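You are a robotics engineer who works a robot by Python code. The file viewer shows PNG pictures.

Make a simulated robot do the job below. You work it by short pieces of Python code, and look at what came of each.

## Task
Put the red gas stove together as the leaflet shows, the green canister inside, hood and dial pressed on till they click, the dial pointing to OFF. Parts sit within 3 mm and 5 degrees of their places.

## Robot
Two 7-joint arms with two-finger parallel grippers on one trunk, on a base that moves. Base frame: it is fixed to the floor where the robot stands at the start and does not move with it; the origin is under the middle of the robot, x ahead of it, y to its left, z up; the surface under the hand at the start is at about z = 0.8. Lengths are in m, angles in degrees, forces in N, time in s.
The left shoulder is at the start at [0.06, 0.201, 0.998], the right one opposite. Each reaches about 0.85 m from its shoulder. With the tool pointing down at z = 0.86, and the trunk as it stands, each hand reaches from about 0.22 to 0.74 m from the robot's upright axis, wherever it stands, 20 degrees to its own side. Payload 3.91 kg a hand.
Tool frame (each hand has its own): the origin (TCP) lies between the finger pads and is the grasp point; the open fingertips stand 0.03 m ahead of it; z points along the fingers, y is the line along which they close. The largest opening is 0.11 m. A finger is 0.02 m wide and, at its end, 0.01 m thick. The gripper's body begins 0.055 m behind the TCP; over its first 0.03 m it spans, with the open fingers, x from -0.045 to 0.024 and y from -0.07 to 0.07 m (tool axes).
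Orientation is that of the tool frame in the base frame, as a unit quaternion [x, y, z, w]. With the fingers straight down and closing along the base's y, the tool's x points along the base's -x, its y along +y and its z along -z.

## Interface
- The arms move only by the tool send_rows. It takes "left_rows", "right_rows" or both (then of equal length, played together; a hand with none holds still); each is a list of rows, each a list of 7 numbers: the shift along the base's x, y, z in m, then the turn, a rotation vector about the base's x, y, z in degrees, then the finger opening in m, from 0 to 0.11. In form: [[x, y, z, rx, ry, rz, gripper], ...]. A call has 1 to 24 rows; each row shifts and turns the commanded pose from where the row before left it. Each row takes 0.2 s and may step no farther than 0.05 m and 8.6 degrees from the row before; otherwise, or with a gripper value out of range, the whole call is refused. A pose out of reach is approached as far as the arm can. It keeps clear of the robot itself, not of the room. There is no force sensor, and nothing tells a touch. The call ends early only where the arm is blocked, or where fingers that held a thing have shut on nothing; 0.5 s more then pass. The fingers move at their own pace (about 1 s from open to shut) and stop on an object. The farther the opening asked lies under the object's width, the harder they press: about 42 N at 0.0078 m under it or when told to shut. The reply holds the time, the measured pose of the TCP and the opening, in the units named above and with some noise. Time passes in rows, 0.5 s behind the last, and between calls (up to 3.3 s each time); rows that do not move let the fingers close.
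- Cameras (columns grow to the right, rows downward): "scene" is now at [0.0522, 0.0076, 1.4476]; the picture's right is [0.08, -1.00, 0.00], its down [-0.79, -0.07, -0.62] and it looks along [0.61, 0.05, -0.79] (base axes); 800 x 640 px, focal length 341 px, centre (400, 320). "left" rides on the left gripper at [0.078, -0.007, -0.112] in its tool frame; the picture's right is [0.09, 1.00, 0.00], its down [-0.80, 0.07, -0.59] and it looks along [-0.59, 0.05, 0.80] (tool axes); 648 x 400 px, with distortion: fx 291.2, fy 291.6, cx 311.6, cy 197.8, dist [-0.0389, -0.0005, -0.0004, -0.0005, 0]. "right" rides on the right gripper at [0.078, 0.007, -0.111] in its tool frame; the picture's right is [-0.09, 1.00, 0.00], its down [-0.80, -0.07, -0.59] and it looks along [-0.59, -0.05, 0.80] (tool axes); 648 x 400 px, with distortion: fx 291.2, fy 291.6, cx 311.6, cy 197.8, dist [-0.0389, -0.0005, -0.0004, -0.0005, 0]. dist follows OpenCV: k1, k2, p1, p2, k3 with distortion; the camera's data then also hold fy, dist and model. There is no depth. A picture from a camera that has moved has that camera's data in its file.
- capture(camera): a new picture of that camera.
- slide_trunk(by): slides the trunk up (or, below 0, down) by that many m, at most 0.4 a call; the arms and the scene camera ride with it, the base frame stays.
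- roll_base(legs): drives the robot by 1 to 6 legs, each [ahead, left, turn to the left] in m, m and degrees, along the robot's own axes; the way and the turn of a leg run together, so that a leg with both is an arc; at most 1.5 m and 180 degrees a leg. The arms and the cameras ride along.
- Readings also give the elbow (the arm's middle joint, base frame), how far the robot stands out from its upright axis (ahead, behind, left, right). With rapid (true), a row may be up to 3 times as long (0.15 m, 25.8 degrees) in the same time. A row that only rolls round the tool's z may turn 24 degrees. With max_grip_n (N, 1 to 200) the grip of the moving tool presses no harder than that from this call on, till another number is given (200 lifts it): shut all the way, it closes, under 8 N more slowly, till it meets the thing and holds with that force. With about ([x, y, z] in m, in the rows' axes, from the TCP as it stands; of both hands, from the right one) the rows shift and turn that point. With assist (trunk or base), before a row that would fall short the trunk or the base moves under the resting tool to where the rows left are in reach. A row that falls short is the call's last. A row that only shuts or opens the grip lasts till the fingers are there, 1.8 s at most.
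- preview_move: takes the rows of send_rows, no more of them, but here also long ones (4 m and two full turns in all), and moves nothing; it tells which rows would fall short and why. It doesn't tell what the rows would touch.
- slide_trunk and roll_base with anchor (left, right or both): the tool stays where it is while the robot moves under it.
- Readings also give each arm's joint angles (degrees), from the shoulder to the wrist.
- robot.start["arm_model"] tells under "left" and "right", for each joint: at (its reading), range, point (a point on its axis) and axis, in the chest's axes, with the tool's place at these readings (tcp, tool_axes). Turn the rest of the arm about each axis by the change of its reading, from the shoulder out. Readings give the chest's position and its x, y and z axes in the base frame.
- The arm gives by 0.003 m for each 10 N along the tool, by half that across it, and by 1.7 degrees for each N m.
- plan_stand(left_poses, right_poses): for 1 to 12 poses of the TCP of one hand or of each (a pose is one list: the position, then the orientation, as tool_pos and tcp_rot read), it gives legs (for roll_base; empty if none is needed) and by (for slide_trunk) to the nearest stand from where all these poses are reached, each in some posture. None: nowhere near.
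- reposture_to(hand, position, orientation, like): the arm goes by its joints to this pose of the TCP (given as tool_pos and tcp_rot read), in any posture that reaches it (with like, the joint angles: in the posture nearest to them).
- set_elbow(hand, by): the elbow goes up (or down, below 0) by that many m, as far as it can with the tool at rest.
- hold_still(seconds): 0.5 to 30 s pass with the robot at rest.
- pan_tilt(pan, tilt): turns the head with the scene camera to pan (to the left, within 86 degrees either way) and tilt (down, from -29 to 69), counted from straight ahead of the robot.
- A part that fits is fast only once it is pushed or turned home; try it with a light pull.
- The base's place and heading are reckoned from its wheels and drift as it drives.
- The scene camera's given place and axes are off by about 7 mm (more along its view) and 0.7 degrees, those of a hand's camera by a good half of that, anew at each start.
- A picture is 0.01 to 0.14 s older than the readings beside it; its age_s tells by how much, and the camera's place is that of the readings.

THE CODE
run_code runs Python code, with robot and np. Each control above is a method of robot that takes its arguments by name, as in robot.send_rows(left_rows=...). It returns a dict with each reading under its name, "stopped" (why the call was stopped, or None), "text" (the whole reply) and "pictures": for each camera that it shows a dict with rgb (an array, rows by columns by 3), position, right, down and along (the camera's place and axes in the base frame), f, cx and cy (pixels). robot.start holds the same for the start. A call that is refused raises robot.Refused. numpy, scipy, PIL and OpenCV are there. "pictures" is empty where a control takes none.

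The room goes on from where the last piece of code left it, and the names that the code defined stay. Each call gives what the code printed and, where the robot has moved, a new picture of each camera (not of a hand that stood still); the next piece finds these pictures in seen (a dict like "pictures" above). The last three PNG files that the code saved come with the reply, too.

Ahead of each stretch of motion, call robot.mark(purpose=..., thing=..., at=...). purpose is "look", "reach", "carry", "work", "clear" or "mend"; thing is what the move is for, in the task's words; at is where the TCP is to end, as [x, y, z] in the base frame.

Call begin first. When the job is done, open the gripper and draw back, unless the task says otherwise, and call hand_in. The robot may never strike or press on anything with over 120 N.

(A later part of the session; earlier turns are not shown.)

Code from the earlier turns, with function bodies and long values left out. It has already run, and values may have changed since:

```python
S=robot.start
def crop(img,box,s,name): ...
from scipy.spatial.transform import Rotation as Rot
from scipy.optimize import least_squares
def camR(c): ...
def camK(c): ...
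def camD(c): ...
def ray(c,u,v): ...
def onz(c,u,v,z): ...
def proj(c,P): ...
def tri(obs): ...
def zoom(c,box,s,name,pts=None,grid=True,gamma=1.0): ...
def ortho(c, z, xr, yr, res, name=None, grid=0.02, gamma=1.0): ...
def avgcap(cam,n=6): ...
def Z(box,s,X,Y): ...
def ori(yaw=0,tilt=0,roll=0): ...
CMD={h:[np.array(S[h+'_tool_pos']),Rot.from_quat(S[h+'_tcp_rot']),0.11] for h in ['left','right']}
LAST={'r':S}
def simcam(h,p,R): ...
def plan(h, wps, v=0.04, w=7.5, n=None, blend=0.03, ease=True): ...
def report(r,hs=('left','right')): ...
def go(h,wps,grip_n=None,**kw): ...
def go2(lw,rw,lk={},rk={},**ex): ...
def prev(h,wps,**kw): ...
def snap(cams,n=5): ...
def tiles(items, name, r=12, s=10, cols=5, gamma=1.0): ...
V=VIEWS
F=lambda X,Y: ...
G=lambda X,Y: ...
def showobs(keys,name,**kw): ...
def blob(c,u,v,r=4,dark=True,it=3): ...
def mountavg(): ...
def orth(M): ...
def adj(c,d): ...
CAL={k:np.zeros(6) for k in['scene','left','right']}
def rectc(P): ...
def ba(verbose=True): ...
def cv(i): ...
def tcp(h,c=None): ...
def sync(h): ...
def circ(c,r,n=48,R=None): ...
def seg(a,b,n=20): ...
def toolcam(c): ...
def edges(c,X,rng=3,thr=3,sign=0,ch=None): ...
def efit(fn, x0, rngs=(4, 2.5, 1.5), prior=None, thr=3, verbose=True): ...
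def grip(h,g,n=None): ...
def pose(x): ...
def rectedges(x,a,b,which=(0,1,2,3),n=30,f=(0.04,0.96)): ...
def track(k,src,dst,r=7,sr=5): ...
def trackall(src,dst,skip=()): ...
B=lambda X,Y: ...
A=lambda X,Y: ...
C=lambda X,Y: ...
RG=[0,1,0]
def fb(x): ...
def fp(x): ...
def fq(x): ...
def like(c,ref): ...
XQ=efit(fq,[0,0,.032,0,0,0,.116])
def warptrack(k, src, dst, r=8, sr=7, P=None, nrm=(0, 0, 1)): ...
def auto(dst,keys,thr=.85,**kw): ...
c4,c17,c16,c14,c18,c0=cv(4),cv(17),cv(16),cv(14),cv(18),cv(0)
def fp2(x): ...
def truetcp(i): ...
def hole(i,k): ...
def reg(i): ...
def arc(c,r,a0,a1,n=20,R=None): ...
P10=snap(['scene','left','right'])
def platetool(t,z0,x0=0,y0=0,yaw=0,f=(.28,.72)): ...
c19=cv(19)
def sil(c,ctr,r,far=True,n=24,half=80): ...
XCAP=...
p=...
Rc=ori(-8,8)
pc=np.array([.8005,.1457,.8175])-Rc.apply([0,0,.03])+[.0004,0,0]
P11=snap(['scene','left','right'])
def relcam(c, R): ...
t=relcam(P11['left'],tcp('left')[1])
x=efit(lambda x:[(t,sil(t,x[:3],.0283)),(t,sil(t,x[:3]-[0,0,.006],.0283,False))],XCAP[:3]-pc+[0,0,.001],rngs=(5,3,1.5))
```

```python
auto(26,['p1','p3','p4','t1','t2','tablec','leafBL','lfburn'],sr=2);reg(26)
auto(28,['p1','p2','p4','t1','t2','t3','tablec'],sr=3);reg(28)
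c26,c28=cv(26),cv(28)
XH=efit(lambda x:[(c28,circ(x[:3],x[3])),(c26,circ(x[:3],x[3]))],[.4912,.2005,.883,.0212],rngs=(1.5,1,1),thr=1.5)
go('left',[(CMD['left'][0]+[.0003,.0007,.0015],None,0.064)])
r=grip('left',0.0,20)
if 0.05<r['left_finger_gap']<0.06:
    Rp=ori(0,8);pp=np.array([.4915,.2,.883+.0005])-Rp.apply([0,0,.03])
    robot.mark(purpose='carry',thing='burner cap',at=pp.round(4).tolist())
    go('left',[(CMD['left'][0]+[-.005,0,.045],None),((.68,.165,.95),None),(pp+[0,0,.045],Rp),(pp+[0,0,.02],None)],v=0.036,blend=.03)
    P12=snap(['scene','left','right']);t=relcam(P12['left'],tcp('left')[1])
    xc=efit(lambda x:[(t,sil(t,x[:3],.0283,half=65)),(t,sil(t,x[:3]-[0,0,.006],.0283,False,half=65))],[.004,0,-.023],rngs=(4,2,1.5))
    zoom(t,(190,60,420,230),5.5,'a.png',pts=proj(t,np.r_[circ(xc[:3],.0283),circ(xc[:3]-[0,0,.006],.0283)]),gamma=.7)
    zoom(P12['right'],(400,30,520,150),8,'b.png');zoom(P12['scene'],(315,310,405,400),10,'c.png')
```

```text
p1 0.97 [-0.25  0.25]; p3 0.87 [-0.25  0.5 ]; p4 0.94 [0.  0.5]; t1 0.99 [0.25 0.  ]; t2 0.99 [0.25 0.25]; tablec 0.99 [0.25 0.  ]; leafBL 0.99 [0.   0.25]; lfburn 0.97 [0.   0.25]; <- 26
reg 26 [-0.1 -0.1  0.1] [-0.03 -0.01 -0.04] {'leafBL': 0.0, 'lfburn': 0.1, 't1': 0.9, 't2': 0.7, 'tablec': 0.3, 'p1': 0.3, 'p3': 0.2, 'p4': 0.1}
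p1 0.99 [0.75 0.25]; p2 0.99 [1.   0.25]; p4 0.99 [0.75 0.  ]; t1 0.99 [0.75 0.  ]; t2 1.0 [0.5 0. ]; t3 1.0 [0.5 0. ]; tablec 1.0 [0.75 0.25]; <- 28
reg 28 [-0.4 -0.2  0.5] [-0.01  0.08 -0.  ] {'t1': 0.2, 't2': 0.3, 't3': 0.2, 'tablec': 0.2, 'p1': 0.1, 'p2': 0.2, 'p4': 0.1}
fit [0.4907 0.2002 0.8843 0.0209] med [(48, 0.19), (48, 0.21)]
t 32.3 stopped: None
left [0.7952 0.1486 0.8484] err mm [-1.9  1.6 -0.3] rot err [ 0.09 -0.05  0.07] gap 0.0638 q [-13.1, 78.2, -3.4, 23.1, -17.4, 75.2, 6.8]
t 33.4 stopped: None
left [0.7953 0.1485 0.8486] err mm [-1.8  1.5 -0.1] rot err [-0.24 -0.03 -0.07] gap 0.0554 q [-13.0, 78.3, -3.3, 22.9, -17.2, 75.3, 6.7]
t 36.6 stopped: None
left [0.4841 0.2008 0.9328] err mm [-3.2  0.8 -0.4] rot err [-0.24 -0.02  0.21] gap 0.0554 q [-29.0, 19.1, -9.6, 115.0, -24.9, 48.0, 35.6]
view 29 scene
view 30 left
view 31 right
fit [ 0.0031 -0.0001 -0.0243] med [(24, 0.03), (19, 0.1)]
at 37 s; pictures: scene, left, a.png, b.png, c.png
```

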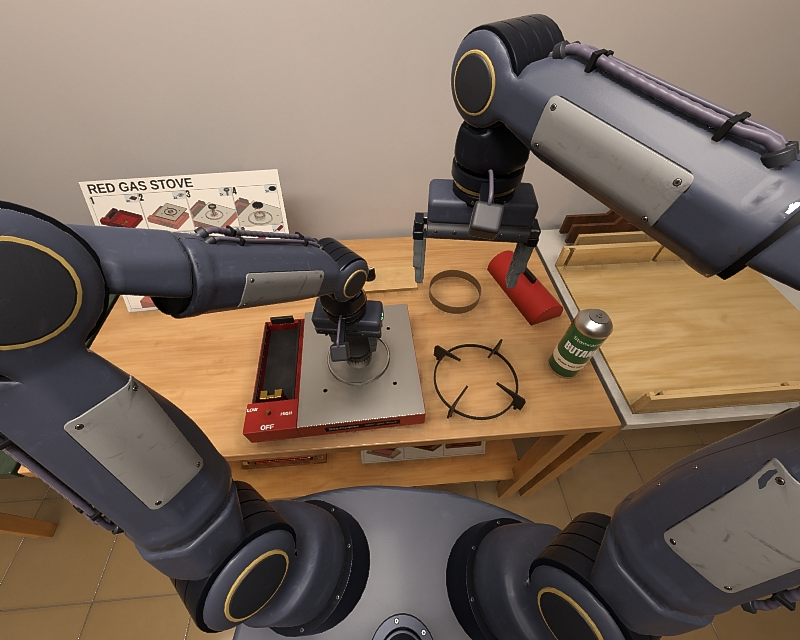

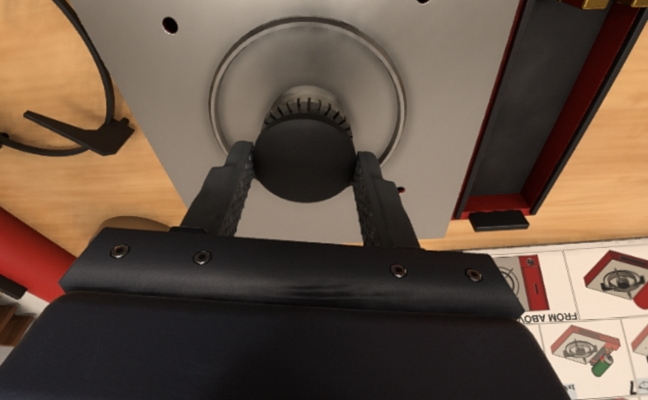

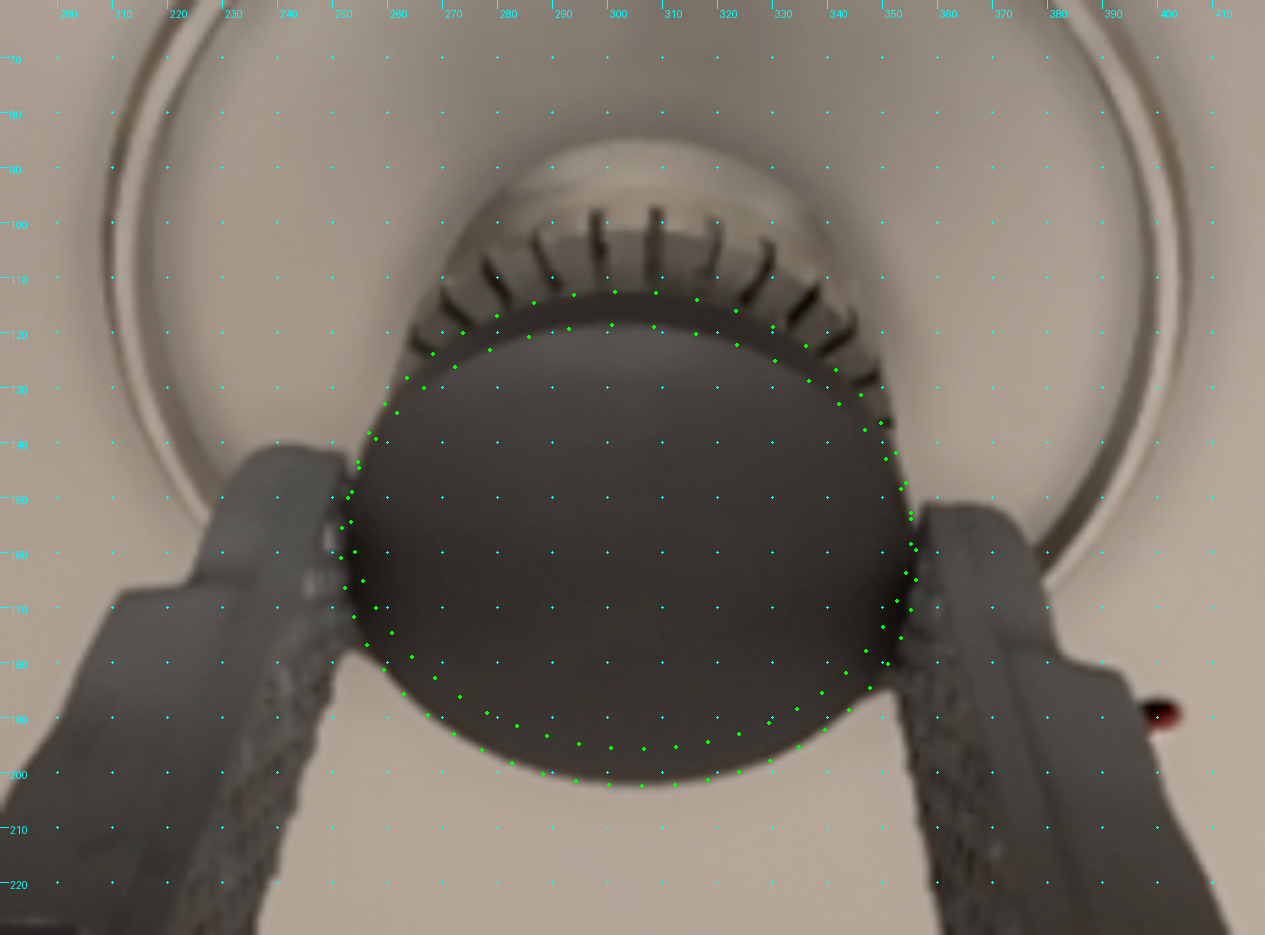

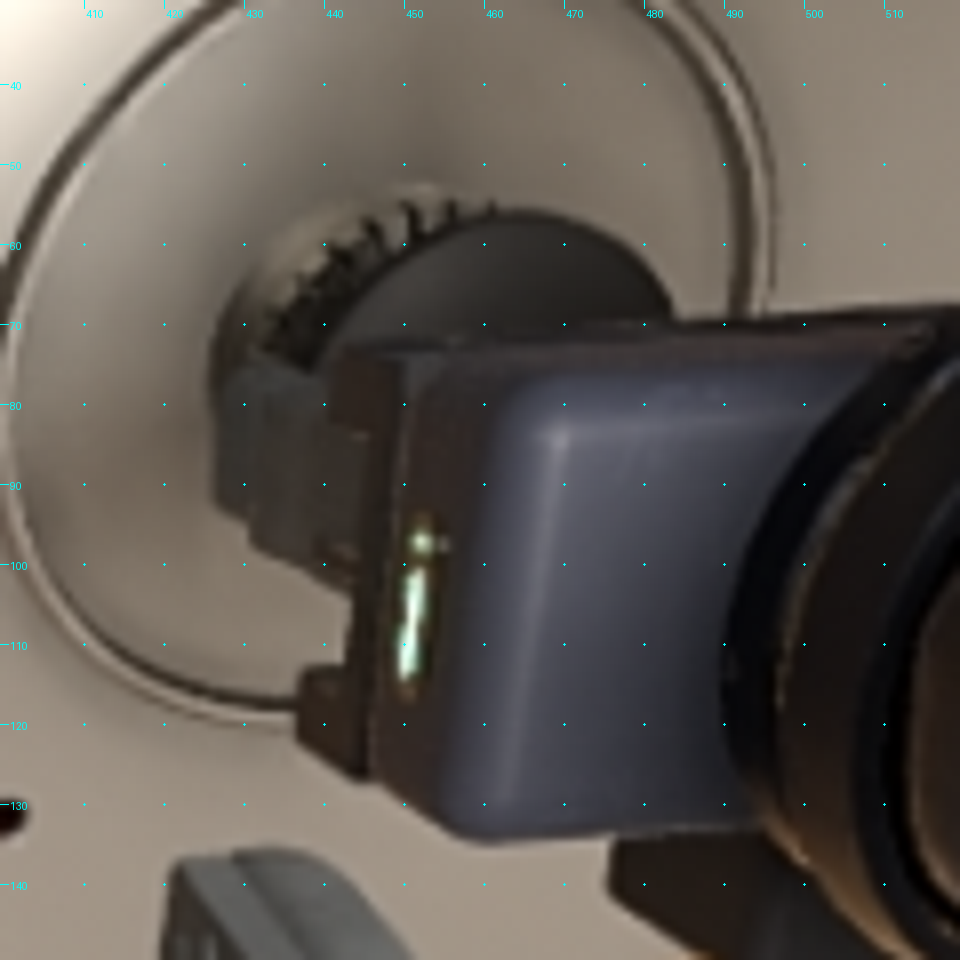

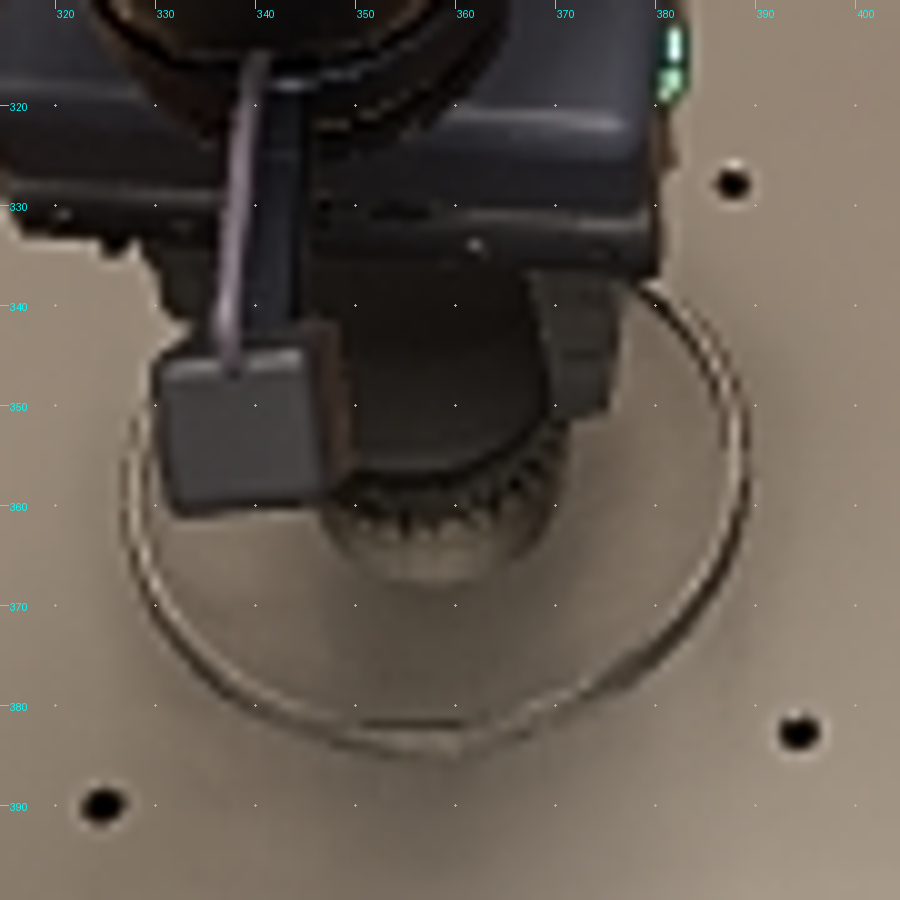

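```python
def platerel(t,x0,holes=((-1,-1),),ed=((1,(.25,.75)),(3,(.3,.95))),rngs=(4,2.5,1.5)):
    return efit(lambda x:[(t,circ(x[:3]+pose([0,0,0,x[3],0,0]).apply([a*.067,b*.067,0]),.0042,24)) for a,b in holes]+[(t,rectedges(np.r_[x,0,0],.134,.116,(k,),f=f)[0],0,RG) for k,f in ed],x0,rngs=rngs)
xp=platerel(t,[.0055,0,-.073,11.7])
xh=efit(lambda x:[(t,arc([x[0],x[1],xp[2]+.0235],.029,120,240,60))],[.0065,0],rngs=(3,2,1),thr=1.5)
xk=efit(lambda x:[(t,arc([x[0],x[1],xp[2]],.0253,130,230,60))],[.0055,0],rngs=(3,2,1),thr=1.5)
print('cap',xc,'burner',xh,xp[2]+.0235)
c29,c31=like(V[29],26),like(V[31],28)
efit(lambda x:[(c31,arc(x[:3],.0283,130,260)),(c29,arc(x[:3],.0283,165,260))],[.488,.201,.903],rngs=(2.5,1.5,1),thr=1.5)
```

```text
fit [ 0.0049  0.0004 -0.0728 11.8722] med [(24, 0.39), (25, 0.1), (29, 0.1)]
fit [0.0071 0.0003] med [(48, 0.18)]
fit [0.0043 0.0003] med [(56, 0.1)]
cap [ 0.0031 -0.0001 -0.0243] burner [0.0071 0.0003] -0.0493294092551246
fit [0.4876 0.1982 0.9112] med [(17, 0.08), (17, 0.08)]
at 37 s; pictures: none, as the robot has not moved
```

```python
p=CMD['left'][0]+[.0032,.0004,0]
go('left',[(p+[0,0,-.006],None),(p+[0,0,-.0187],None)],v=0.007,blend=.003)
P13=snap(['scene','left','right']);t=relcam(P13['left'],tcp('left')[1])
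xc=efit(lambda x:[(t,sil(t,x[:3],.0283,half=65)),(t,sil(t,x[:3]-[0,0,.006],.0283,False,half=65))],xc,rngs=(2,1.5))
xp=platerel(t,[.0017,0,-.0545,11.8])
zoom(t,(190,60,420,230),5.5,'a.png',pts=proj(t,np.r_[circ(xc[:3],.0283),circ(xc[:3]-[0,0,.006],.0283)]),gamma=.7)
```

```text
t 38.0 stopped: None
left [0.49   0.2002 0.917 ] err mm [-0.5 -0.2  2.5] rot err [-0.24 -0.02  0.21] gap 0.0554 q [-28.0, 21.4, -10.1, 115.4, -25.4, 44.9, 35.6]
view 32 scene
view 33 left
view 34 right
fit [ 0.0021 -0.0001 -0.0234] med [(11, 0.07), (24, 0.32)]
fit [ 0.0002  0.0001 -0.0567 11.7155] med [(24, 0.36), (28, 0.08), (30, 0.08)]
at 38 s; pictures: scene, left, a.png
```

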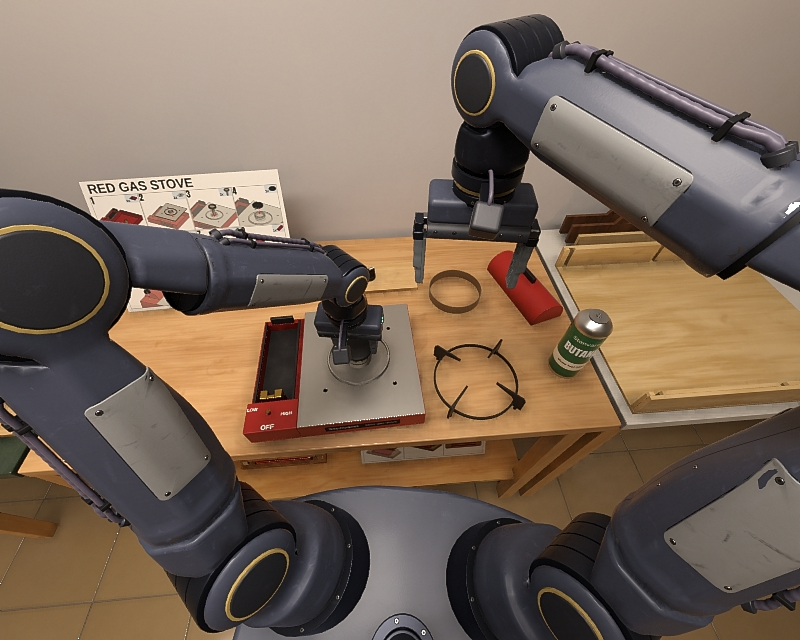

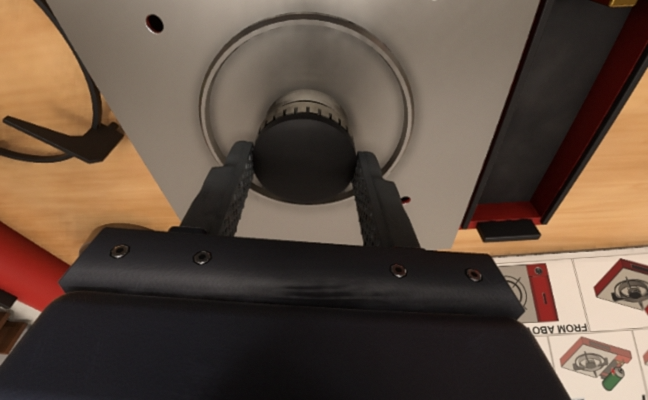

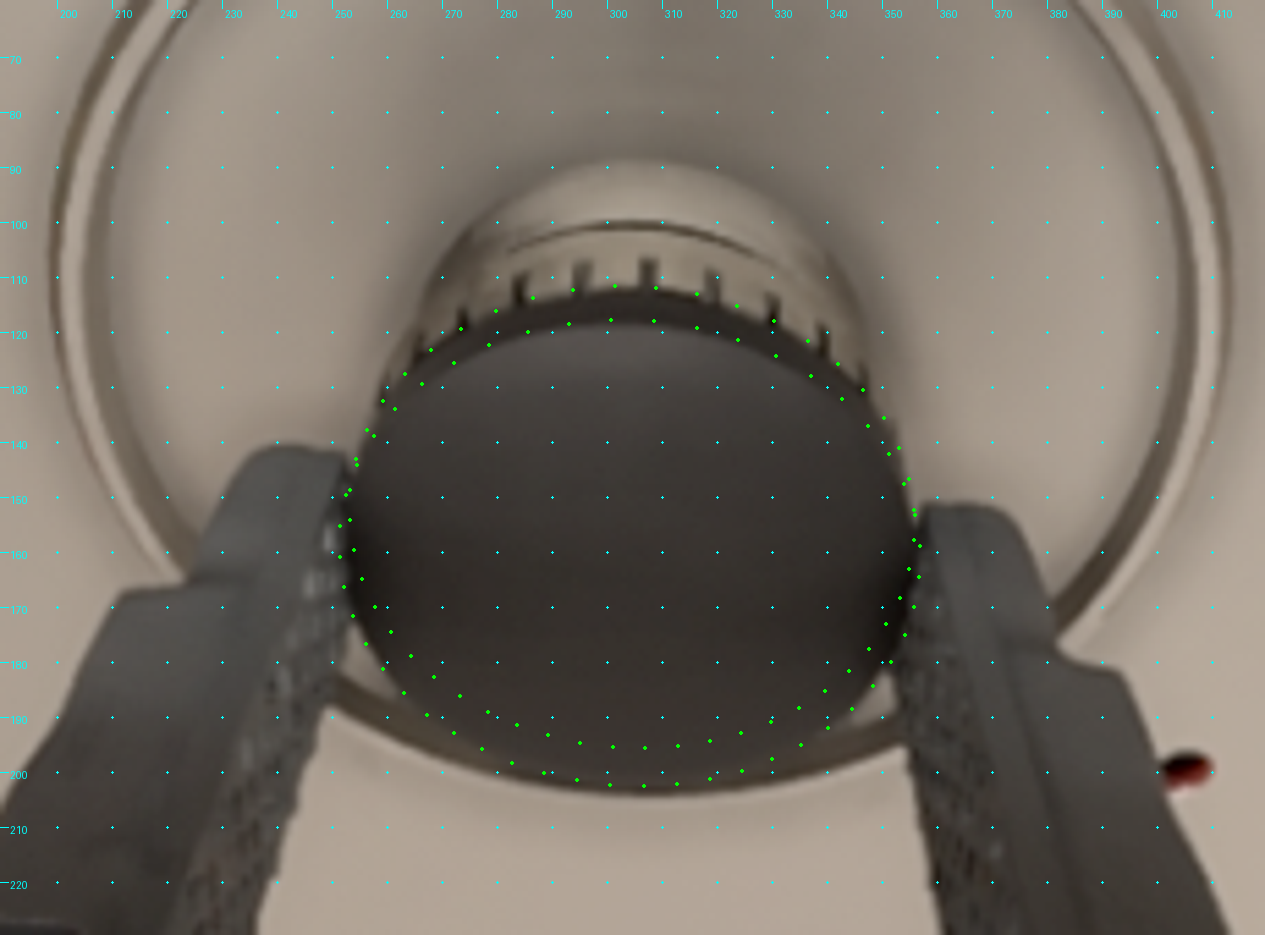

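```python
robot.mark(purpose='clear',thing='burner cap',at=[0.47,0.40,1.05])
grip('left',0.075)
P14=snap(['scene','left','right']);t=relcam(P14['left'],tcp('left')[1])
xp=platerel(t,[.001,0,-.055,11.8],rngs=(5,3,1.5))
xc=efit(lambda x:[(t,sil(t,x[:3],.0283,half=85)[:8]),(t,sil(t,x[:3],.0283,half=85)[-8:]),(t,sil(t,x[:3]-[0,0,.006],.0283,False,half=80))],xp[:3]+[.002,0,.03],rngs=(4,2,1.5))
print(xc-xp[:3])
zoom(t,(190,60,420,230),5.5,'a.png',pts=proj(t,np.r_[circ(xc[:3],.0283),circ(xc[:3]-[0,0,.006],.0283)]),gamma=.7)
zoom(V[18],(265,165,355,245),11,'b.png');zoom(V[27],(0,0,160,200),5,'c.png')
```

```text
t 38.8 stopped: None
left [0.4887 0.2014 0.9155] err mm [-1.8  1.   1. ] rot err [-0.24 -0.02  0.21] gap 0.0751 q [-28.0, 21.6, -10.1, 115.5, -25.4, 44.7, 35.7]
view 35 scene
view 36 left
view 37 right
fit [ 0.0002 -0.0001 -0.0548 11.7479] med [(24, 0.35), (24, 0.08), (30, 0.09)]
fit [ 0.0011  0.     -0.0232] med [(8, 0.05), (8, 0.15), (21, 0.27)]
[0.0009 0.0001 0.0316]
at 39 s; pictures: scene, left, a.png, b.png, c.png
```

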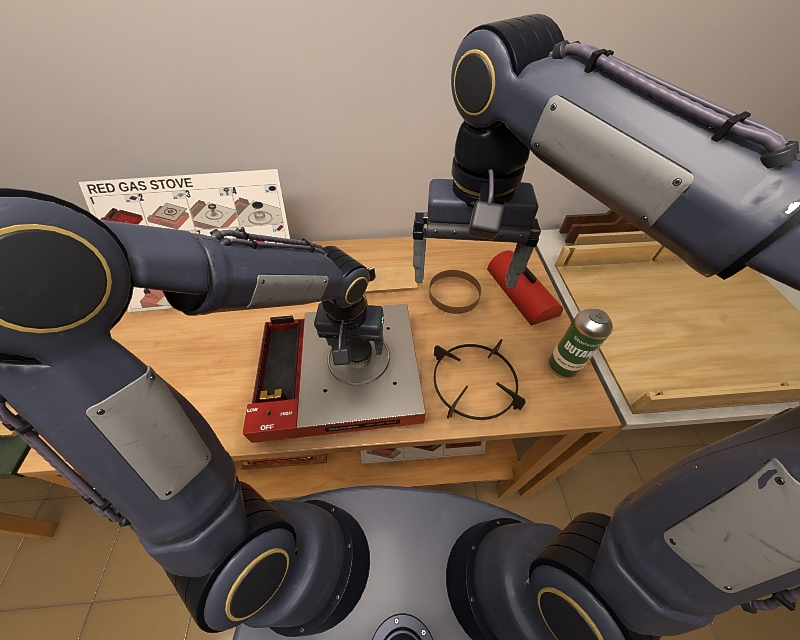

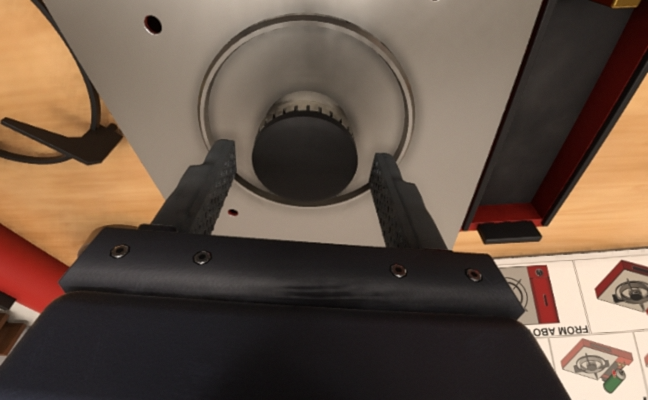

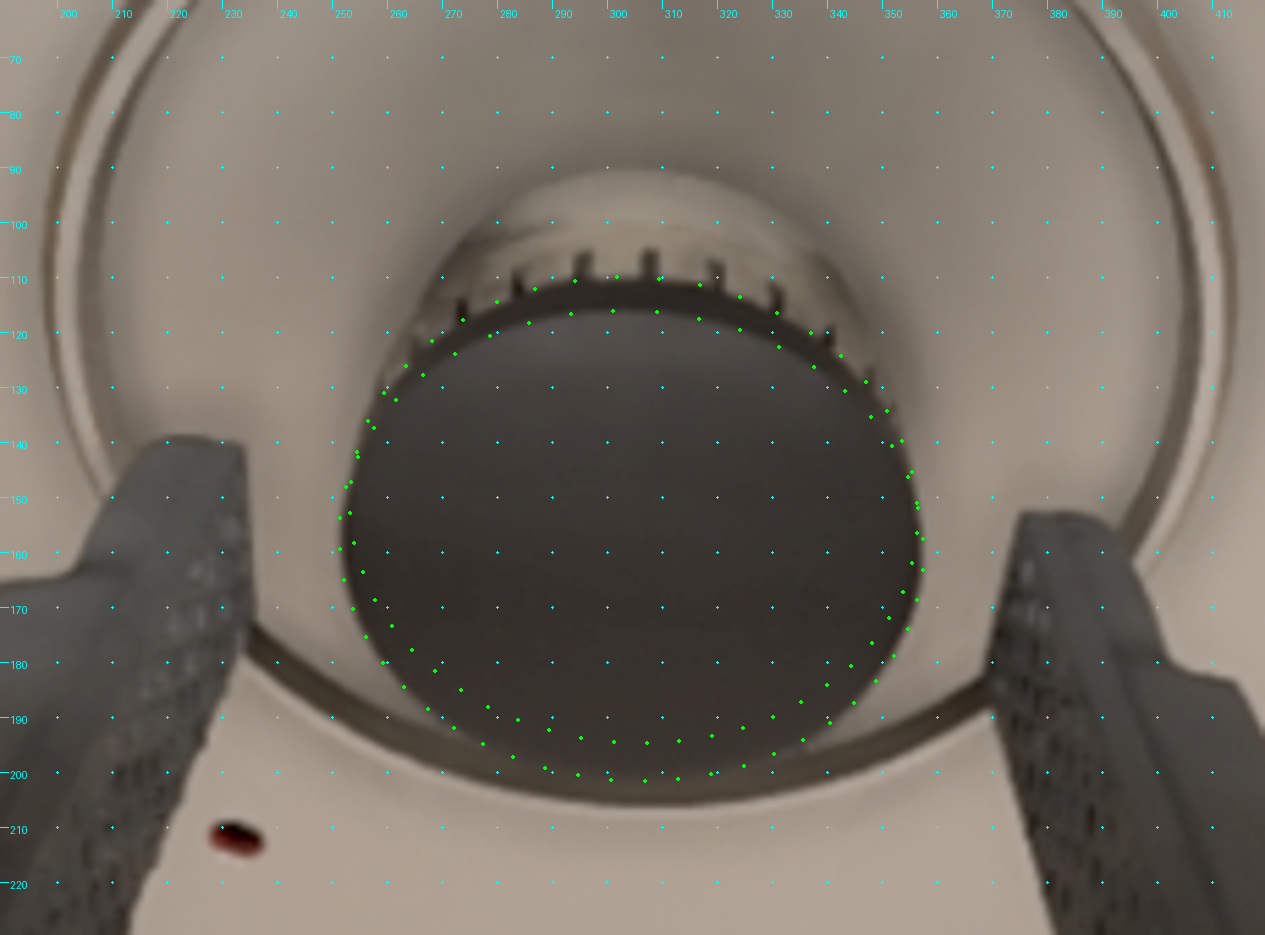

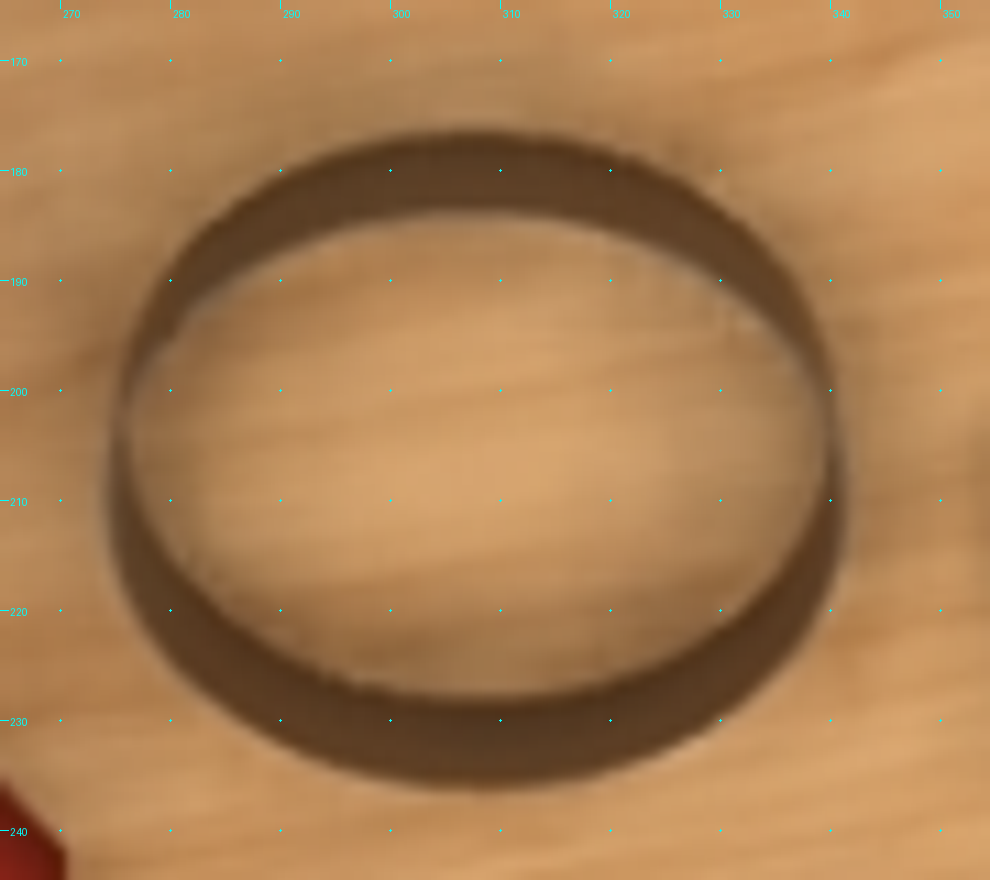

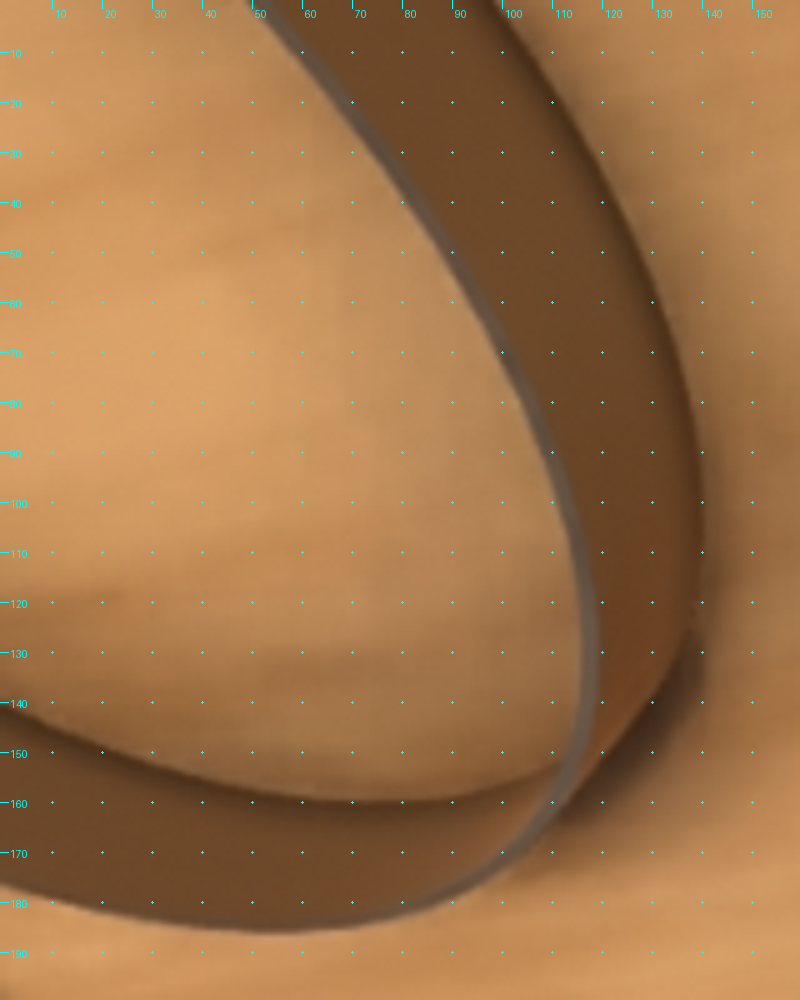

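```python
def ringfn(cs,th=.002):
    def fn(x):
        top=x[:3];bot=np.r_[x[:2],x[4]];o=[]
        for c in cs:
            o+=[(c,sil(c,top,x[3],True,half=70)),(c,sil(c,bot,x[3],False,half=60)),(c,sil(c,top,x[3]-th,False,half=60)),(c,sil(c,bot,x[3]-th,True,half=55))]
        return o
    return fn
XR=efit(ringfn([c18,c16,c14]),[.728,-.004,.82,.059,.8],rngs=(3,2,1.2))
c27=cv(27);efit(ringfn([c27]),XR,rngs=(4,2,1.2),prior=[1,1,1,1,.0001])
t=toolcam(V[11]);Rq=pose(XQ)
zb=XQ[2]
print('bead inner bottom far',onz(t,305,237,zb))
xb=efit(lambda x:[(t,arc([XQ[0],XQ[1],zb-x[0]],x[1],-100,100,40)),(t,arc([XQ[0],XQ[1],zb-x[0]],x[2],-100,100,40))],[.003,.0612,.0635],rngs=(2,1.5,1))
zoom(t,(175,20,435,245),4.5,'a.png',pts=proj(t,np.r_[circ([0,0,zb-xb[0]],xb[1]),circ([0,0,zb-xb[0]],xb[2])]))
zoom(V[18],(180,0,340,150),7,'b.png');zoom(V[36],(0,0,140,180),6,'c.png',gamma=.7)
```

```text
fit [ 0.7343 -0.0047  0.8157  0.0567  0.7934] med [(22, 0.28), (18, 0.21), (16, 0.29), (11, 0.58), (22, 0.71), (22, 0.25), (22, 0.42), (21, 0.47), (7, 0.77), (17, 0.35), (12, 0.48), (7, 0.36)]
fit [ 0.7799  0.0434  0.848  -0.0115  0.7934] med [(8, 0.3), (2, 0.21), (1, 0.1), (1, 0.04)]
bead inner bottom far [-0.0605  0.0052  0.0323]
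fit [0.0015 0.0617 0.064 ] med [(27, 0.37), (34, 0.2)]
at 39 s; pictures: a.png, b.png, c.png
```

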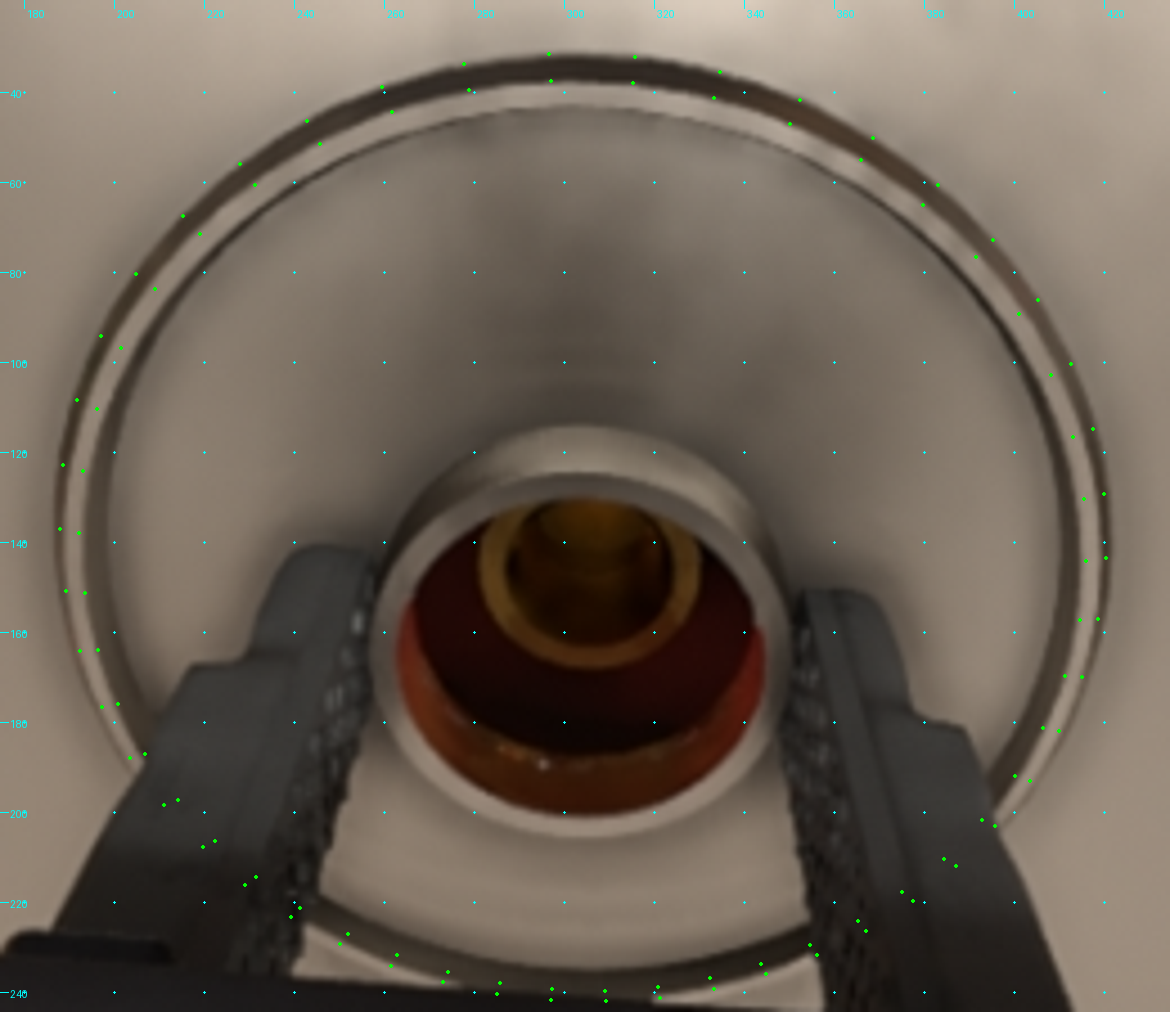

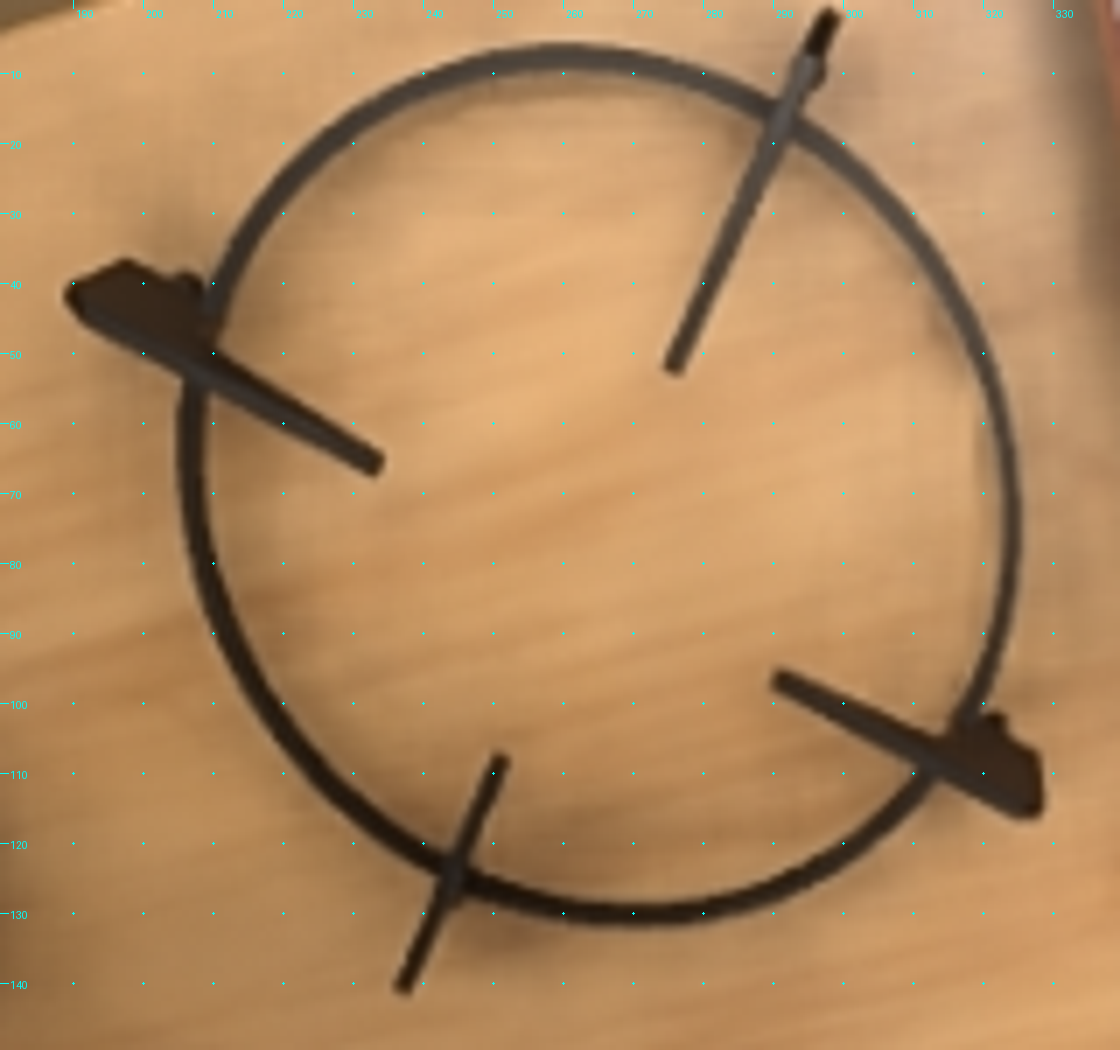

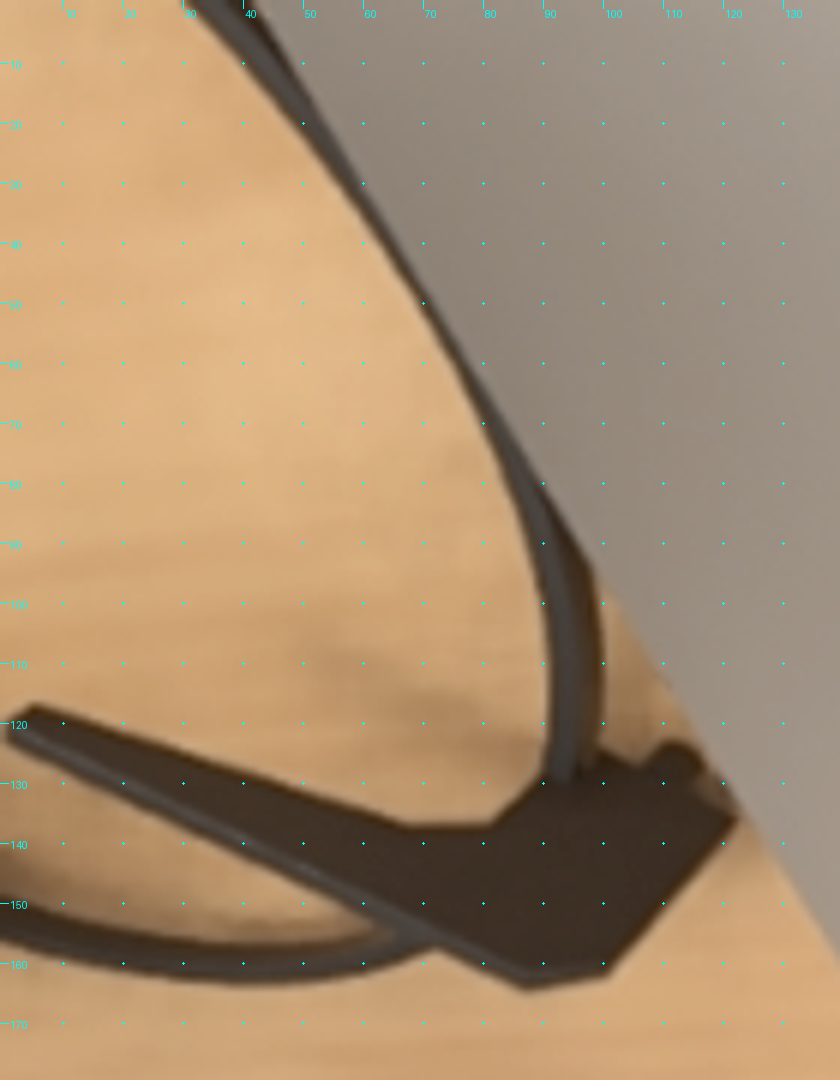

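```python
XR=efit(ringfn([c18,c16]),[.731,-.005,.821,.0565,.799],rngs=(2,1.5,1),prior=[1,1,1,1,.0001])
efit(ringfn([c14]),XR,rngs=(3,2,1.2),prior=[1,1,1,1,.0001])
zoom(c14,(10,90,170,225),5,'a.png',pts=proj(c14,np.r_[circ(XR[:3],XR[3]),circ([*XR[:2],.799],XR[3])]))
zoom(V[18],(60,85,290,270),5.5,'b.png');zoom(V[16],(475,240,625,390),7,'c.png')
AM=S['arm_model']
def fk(h,q):
    m=AM[h];R=np.eye(3);p=np.zeros(3);pts=[]
    for i in range(7):
        a=np.array(m['axis'][i]);o=np.array(m['point'][i]);pts.append(R@o+p)
        Ri=Rot.from_rotvec(a/np.linalg.norm(a)*np.radians(q[i]-m['at'][i])).as_matrix();p=p+R@(o-Ri@o);R=R@Ri
    r=LAST['r'];Cp=np.array(r['chest position']);CA=np.array(r['chest axes']).T
    return Cp+CA@(R@np.array(m['tcp'])+p),Rot.from_matrix(orth(CA@R@np.array(m['tool_axes']).T)),Cp+np.array(pts)@CA.T
def ik(h,p,R,q0,w=2e-5):
    rg=np.array(AM[h]['range']);q0=np.clip(q0,rg[:,0]+.1,rg[:,1]-.1)
    def f(q):
        a,b,_=fk(h,q);return np.r_[a-p,(b*R.inv()).as_rotvec()*.2,(q-q0)*w]
    s=least_squares(f,q0,bounds=rg.T);return s.x,np.linalg.norm(s.fun[:6])
for h in CMD:
    a,b,_=fk(h,LAST['r'][h+'_joint angles']);print(a,LAST['r'][h+'_tool_pos'],b.as_quat(),LAST['r'][h+'_tcp_rot'])
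```

```text
fit [ 0.7295 -0.0043  0.8211  0.056   0.799 ] med [(19, 0.19), (18, 0.33), (16, 0.38), (10, 0.33), (19, 0.61), (19, 0.16), (20, 0.32), (19, 0.43)]
fit [ 0.7314 -0.0002  0.822   0.0562  0.799 ] med [(8, 0.35), (16, 0.32), (15, 0.41), (7, 0.62)]
[0.4872 0.2004 0.9146] [0.4887, 0.2014, 0.9155] [-0.0015  0.9976 -0.0015  0.0691] [-0.002, 0.998, -0.002, 0.07]
[0.4548 0.0264 1.1582] [0.4579, 0.026, 1.1597] [-0.0019  1.      0.     -0.0005] [0.0, 1.0, 0.001, -0.001]
at 39 s; pictures: a.png, b.png, c.png
```

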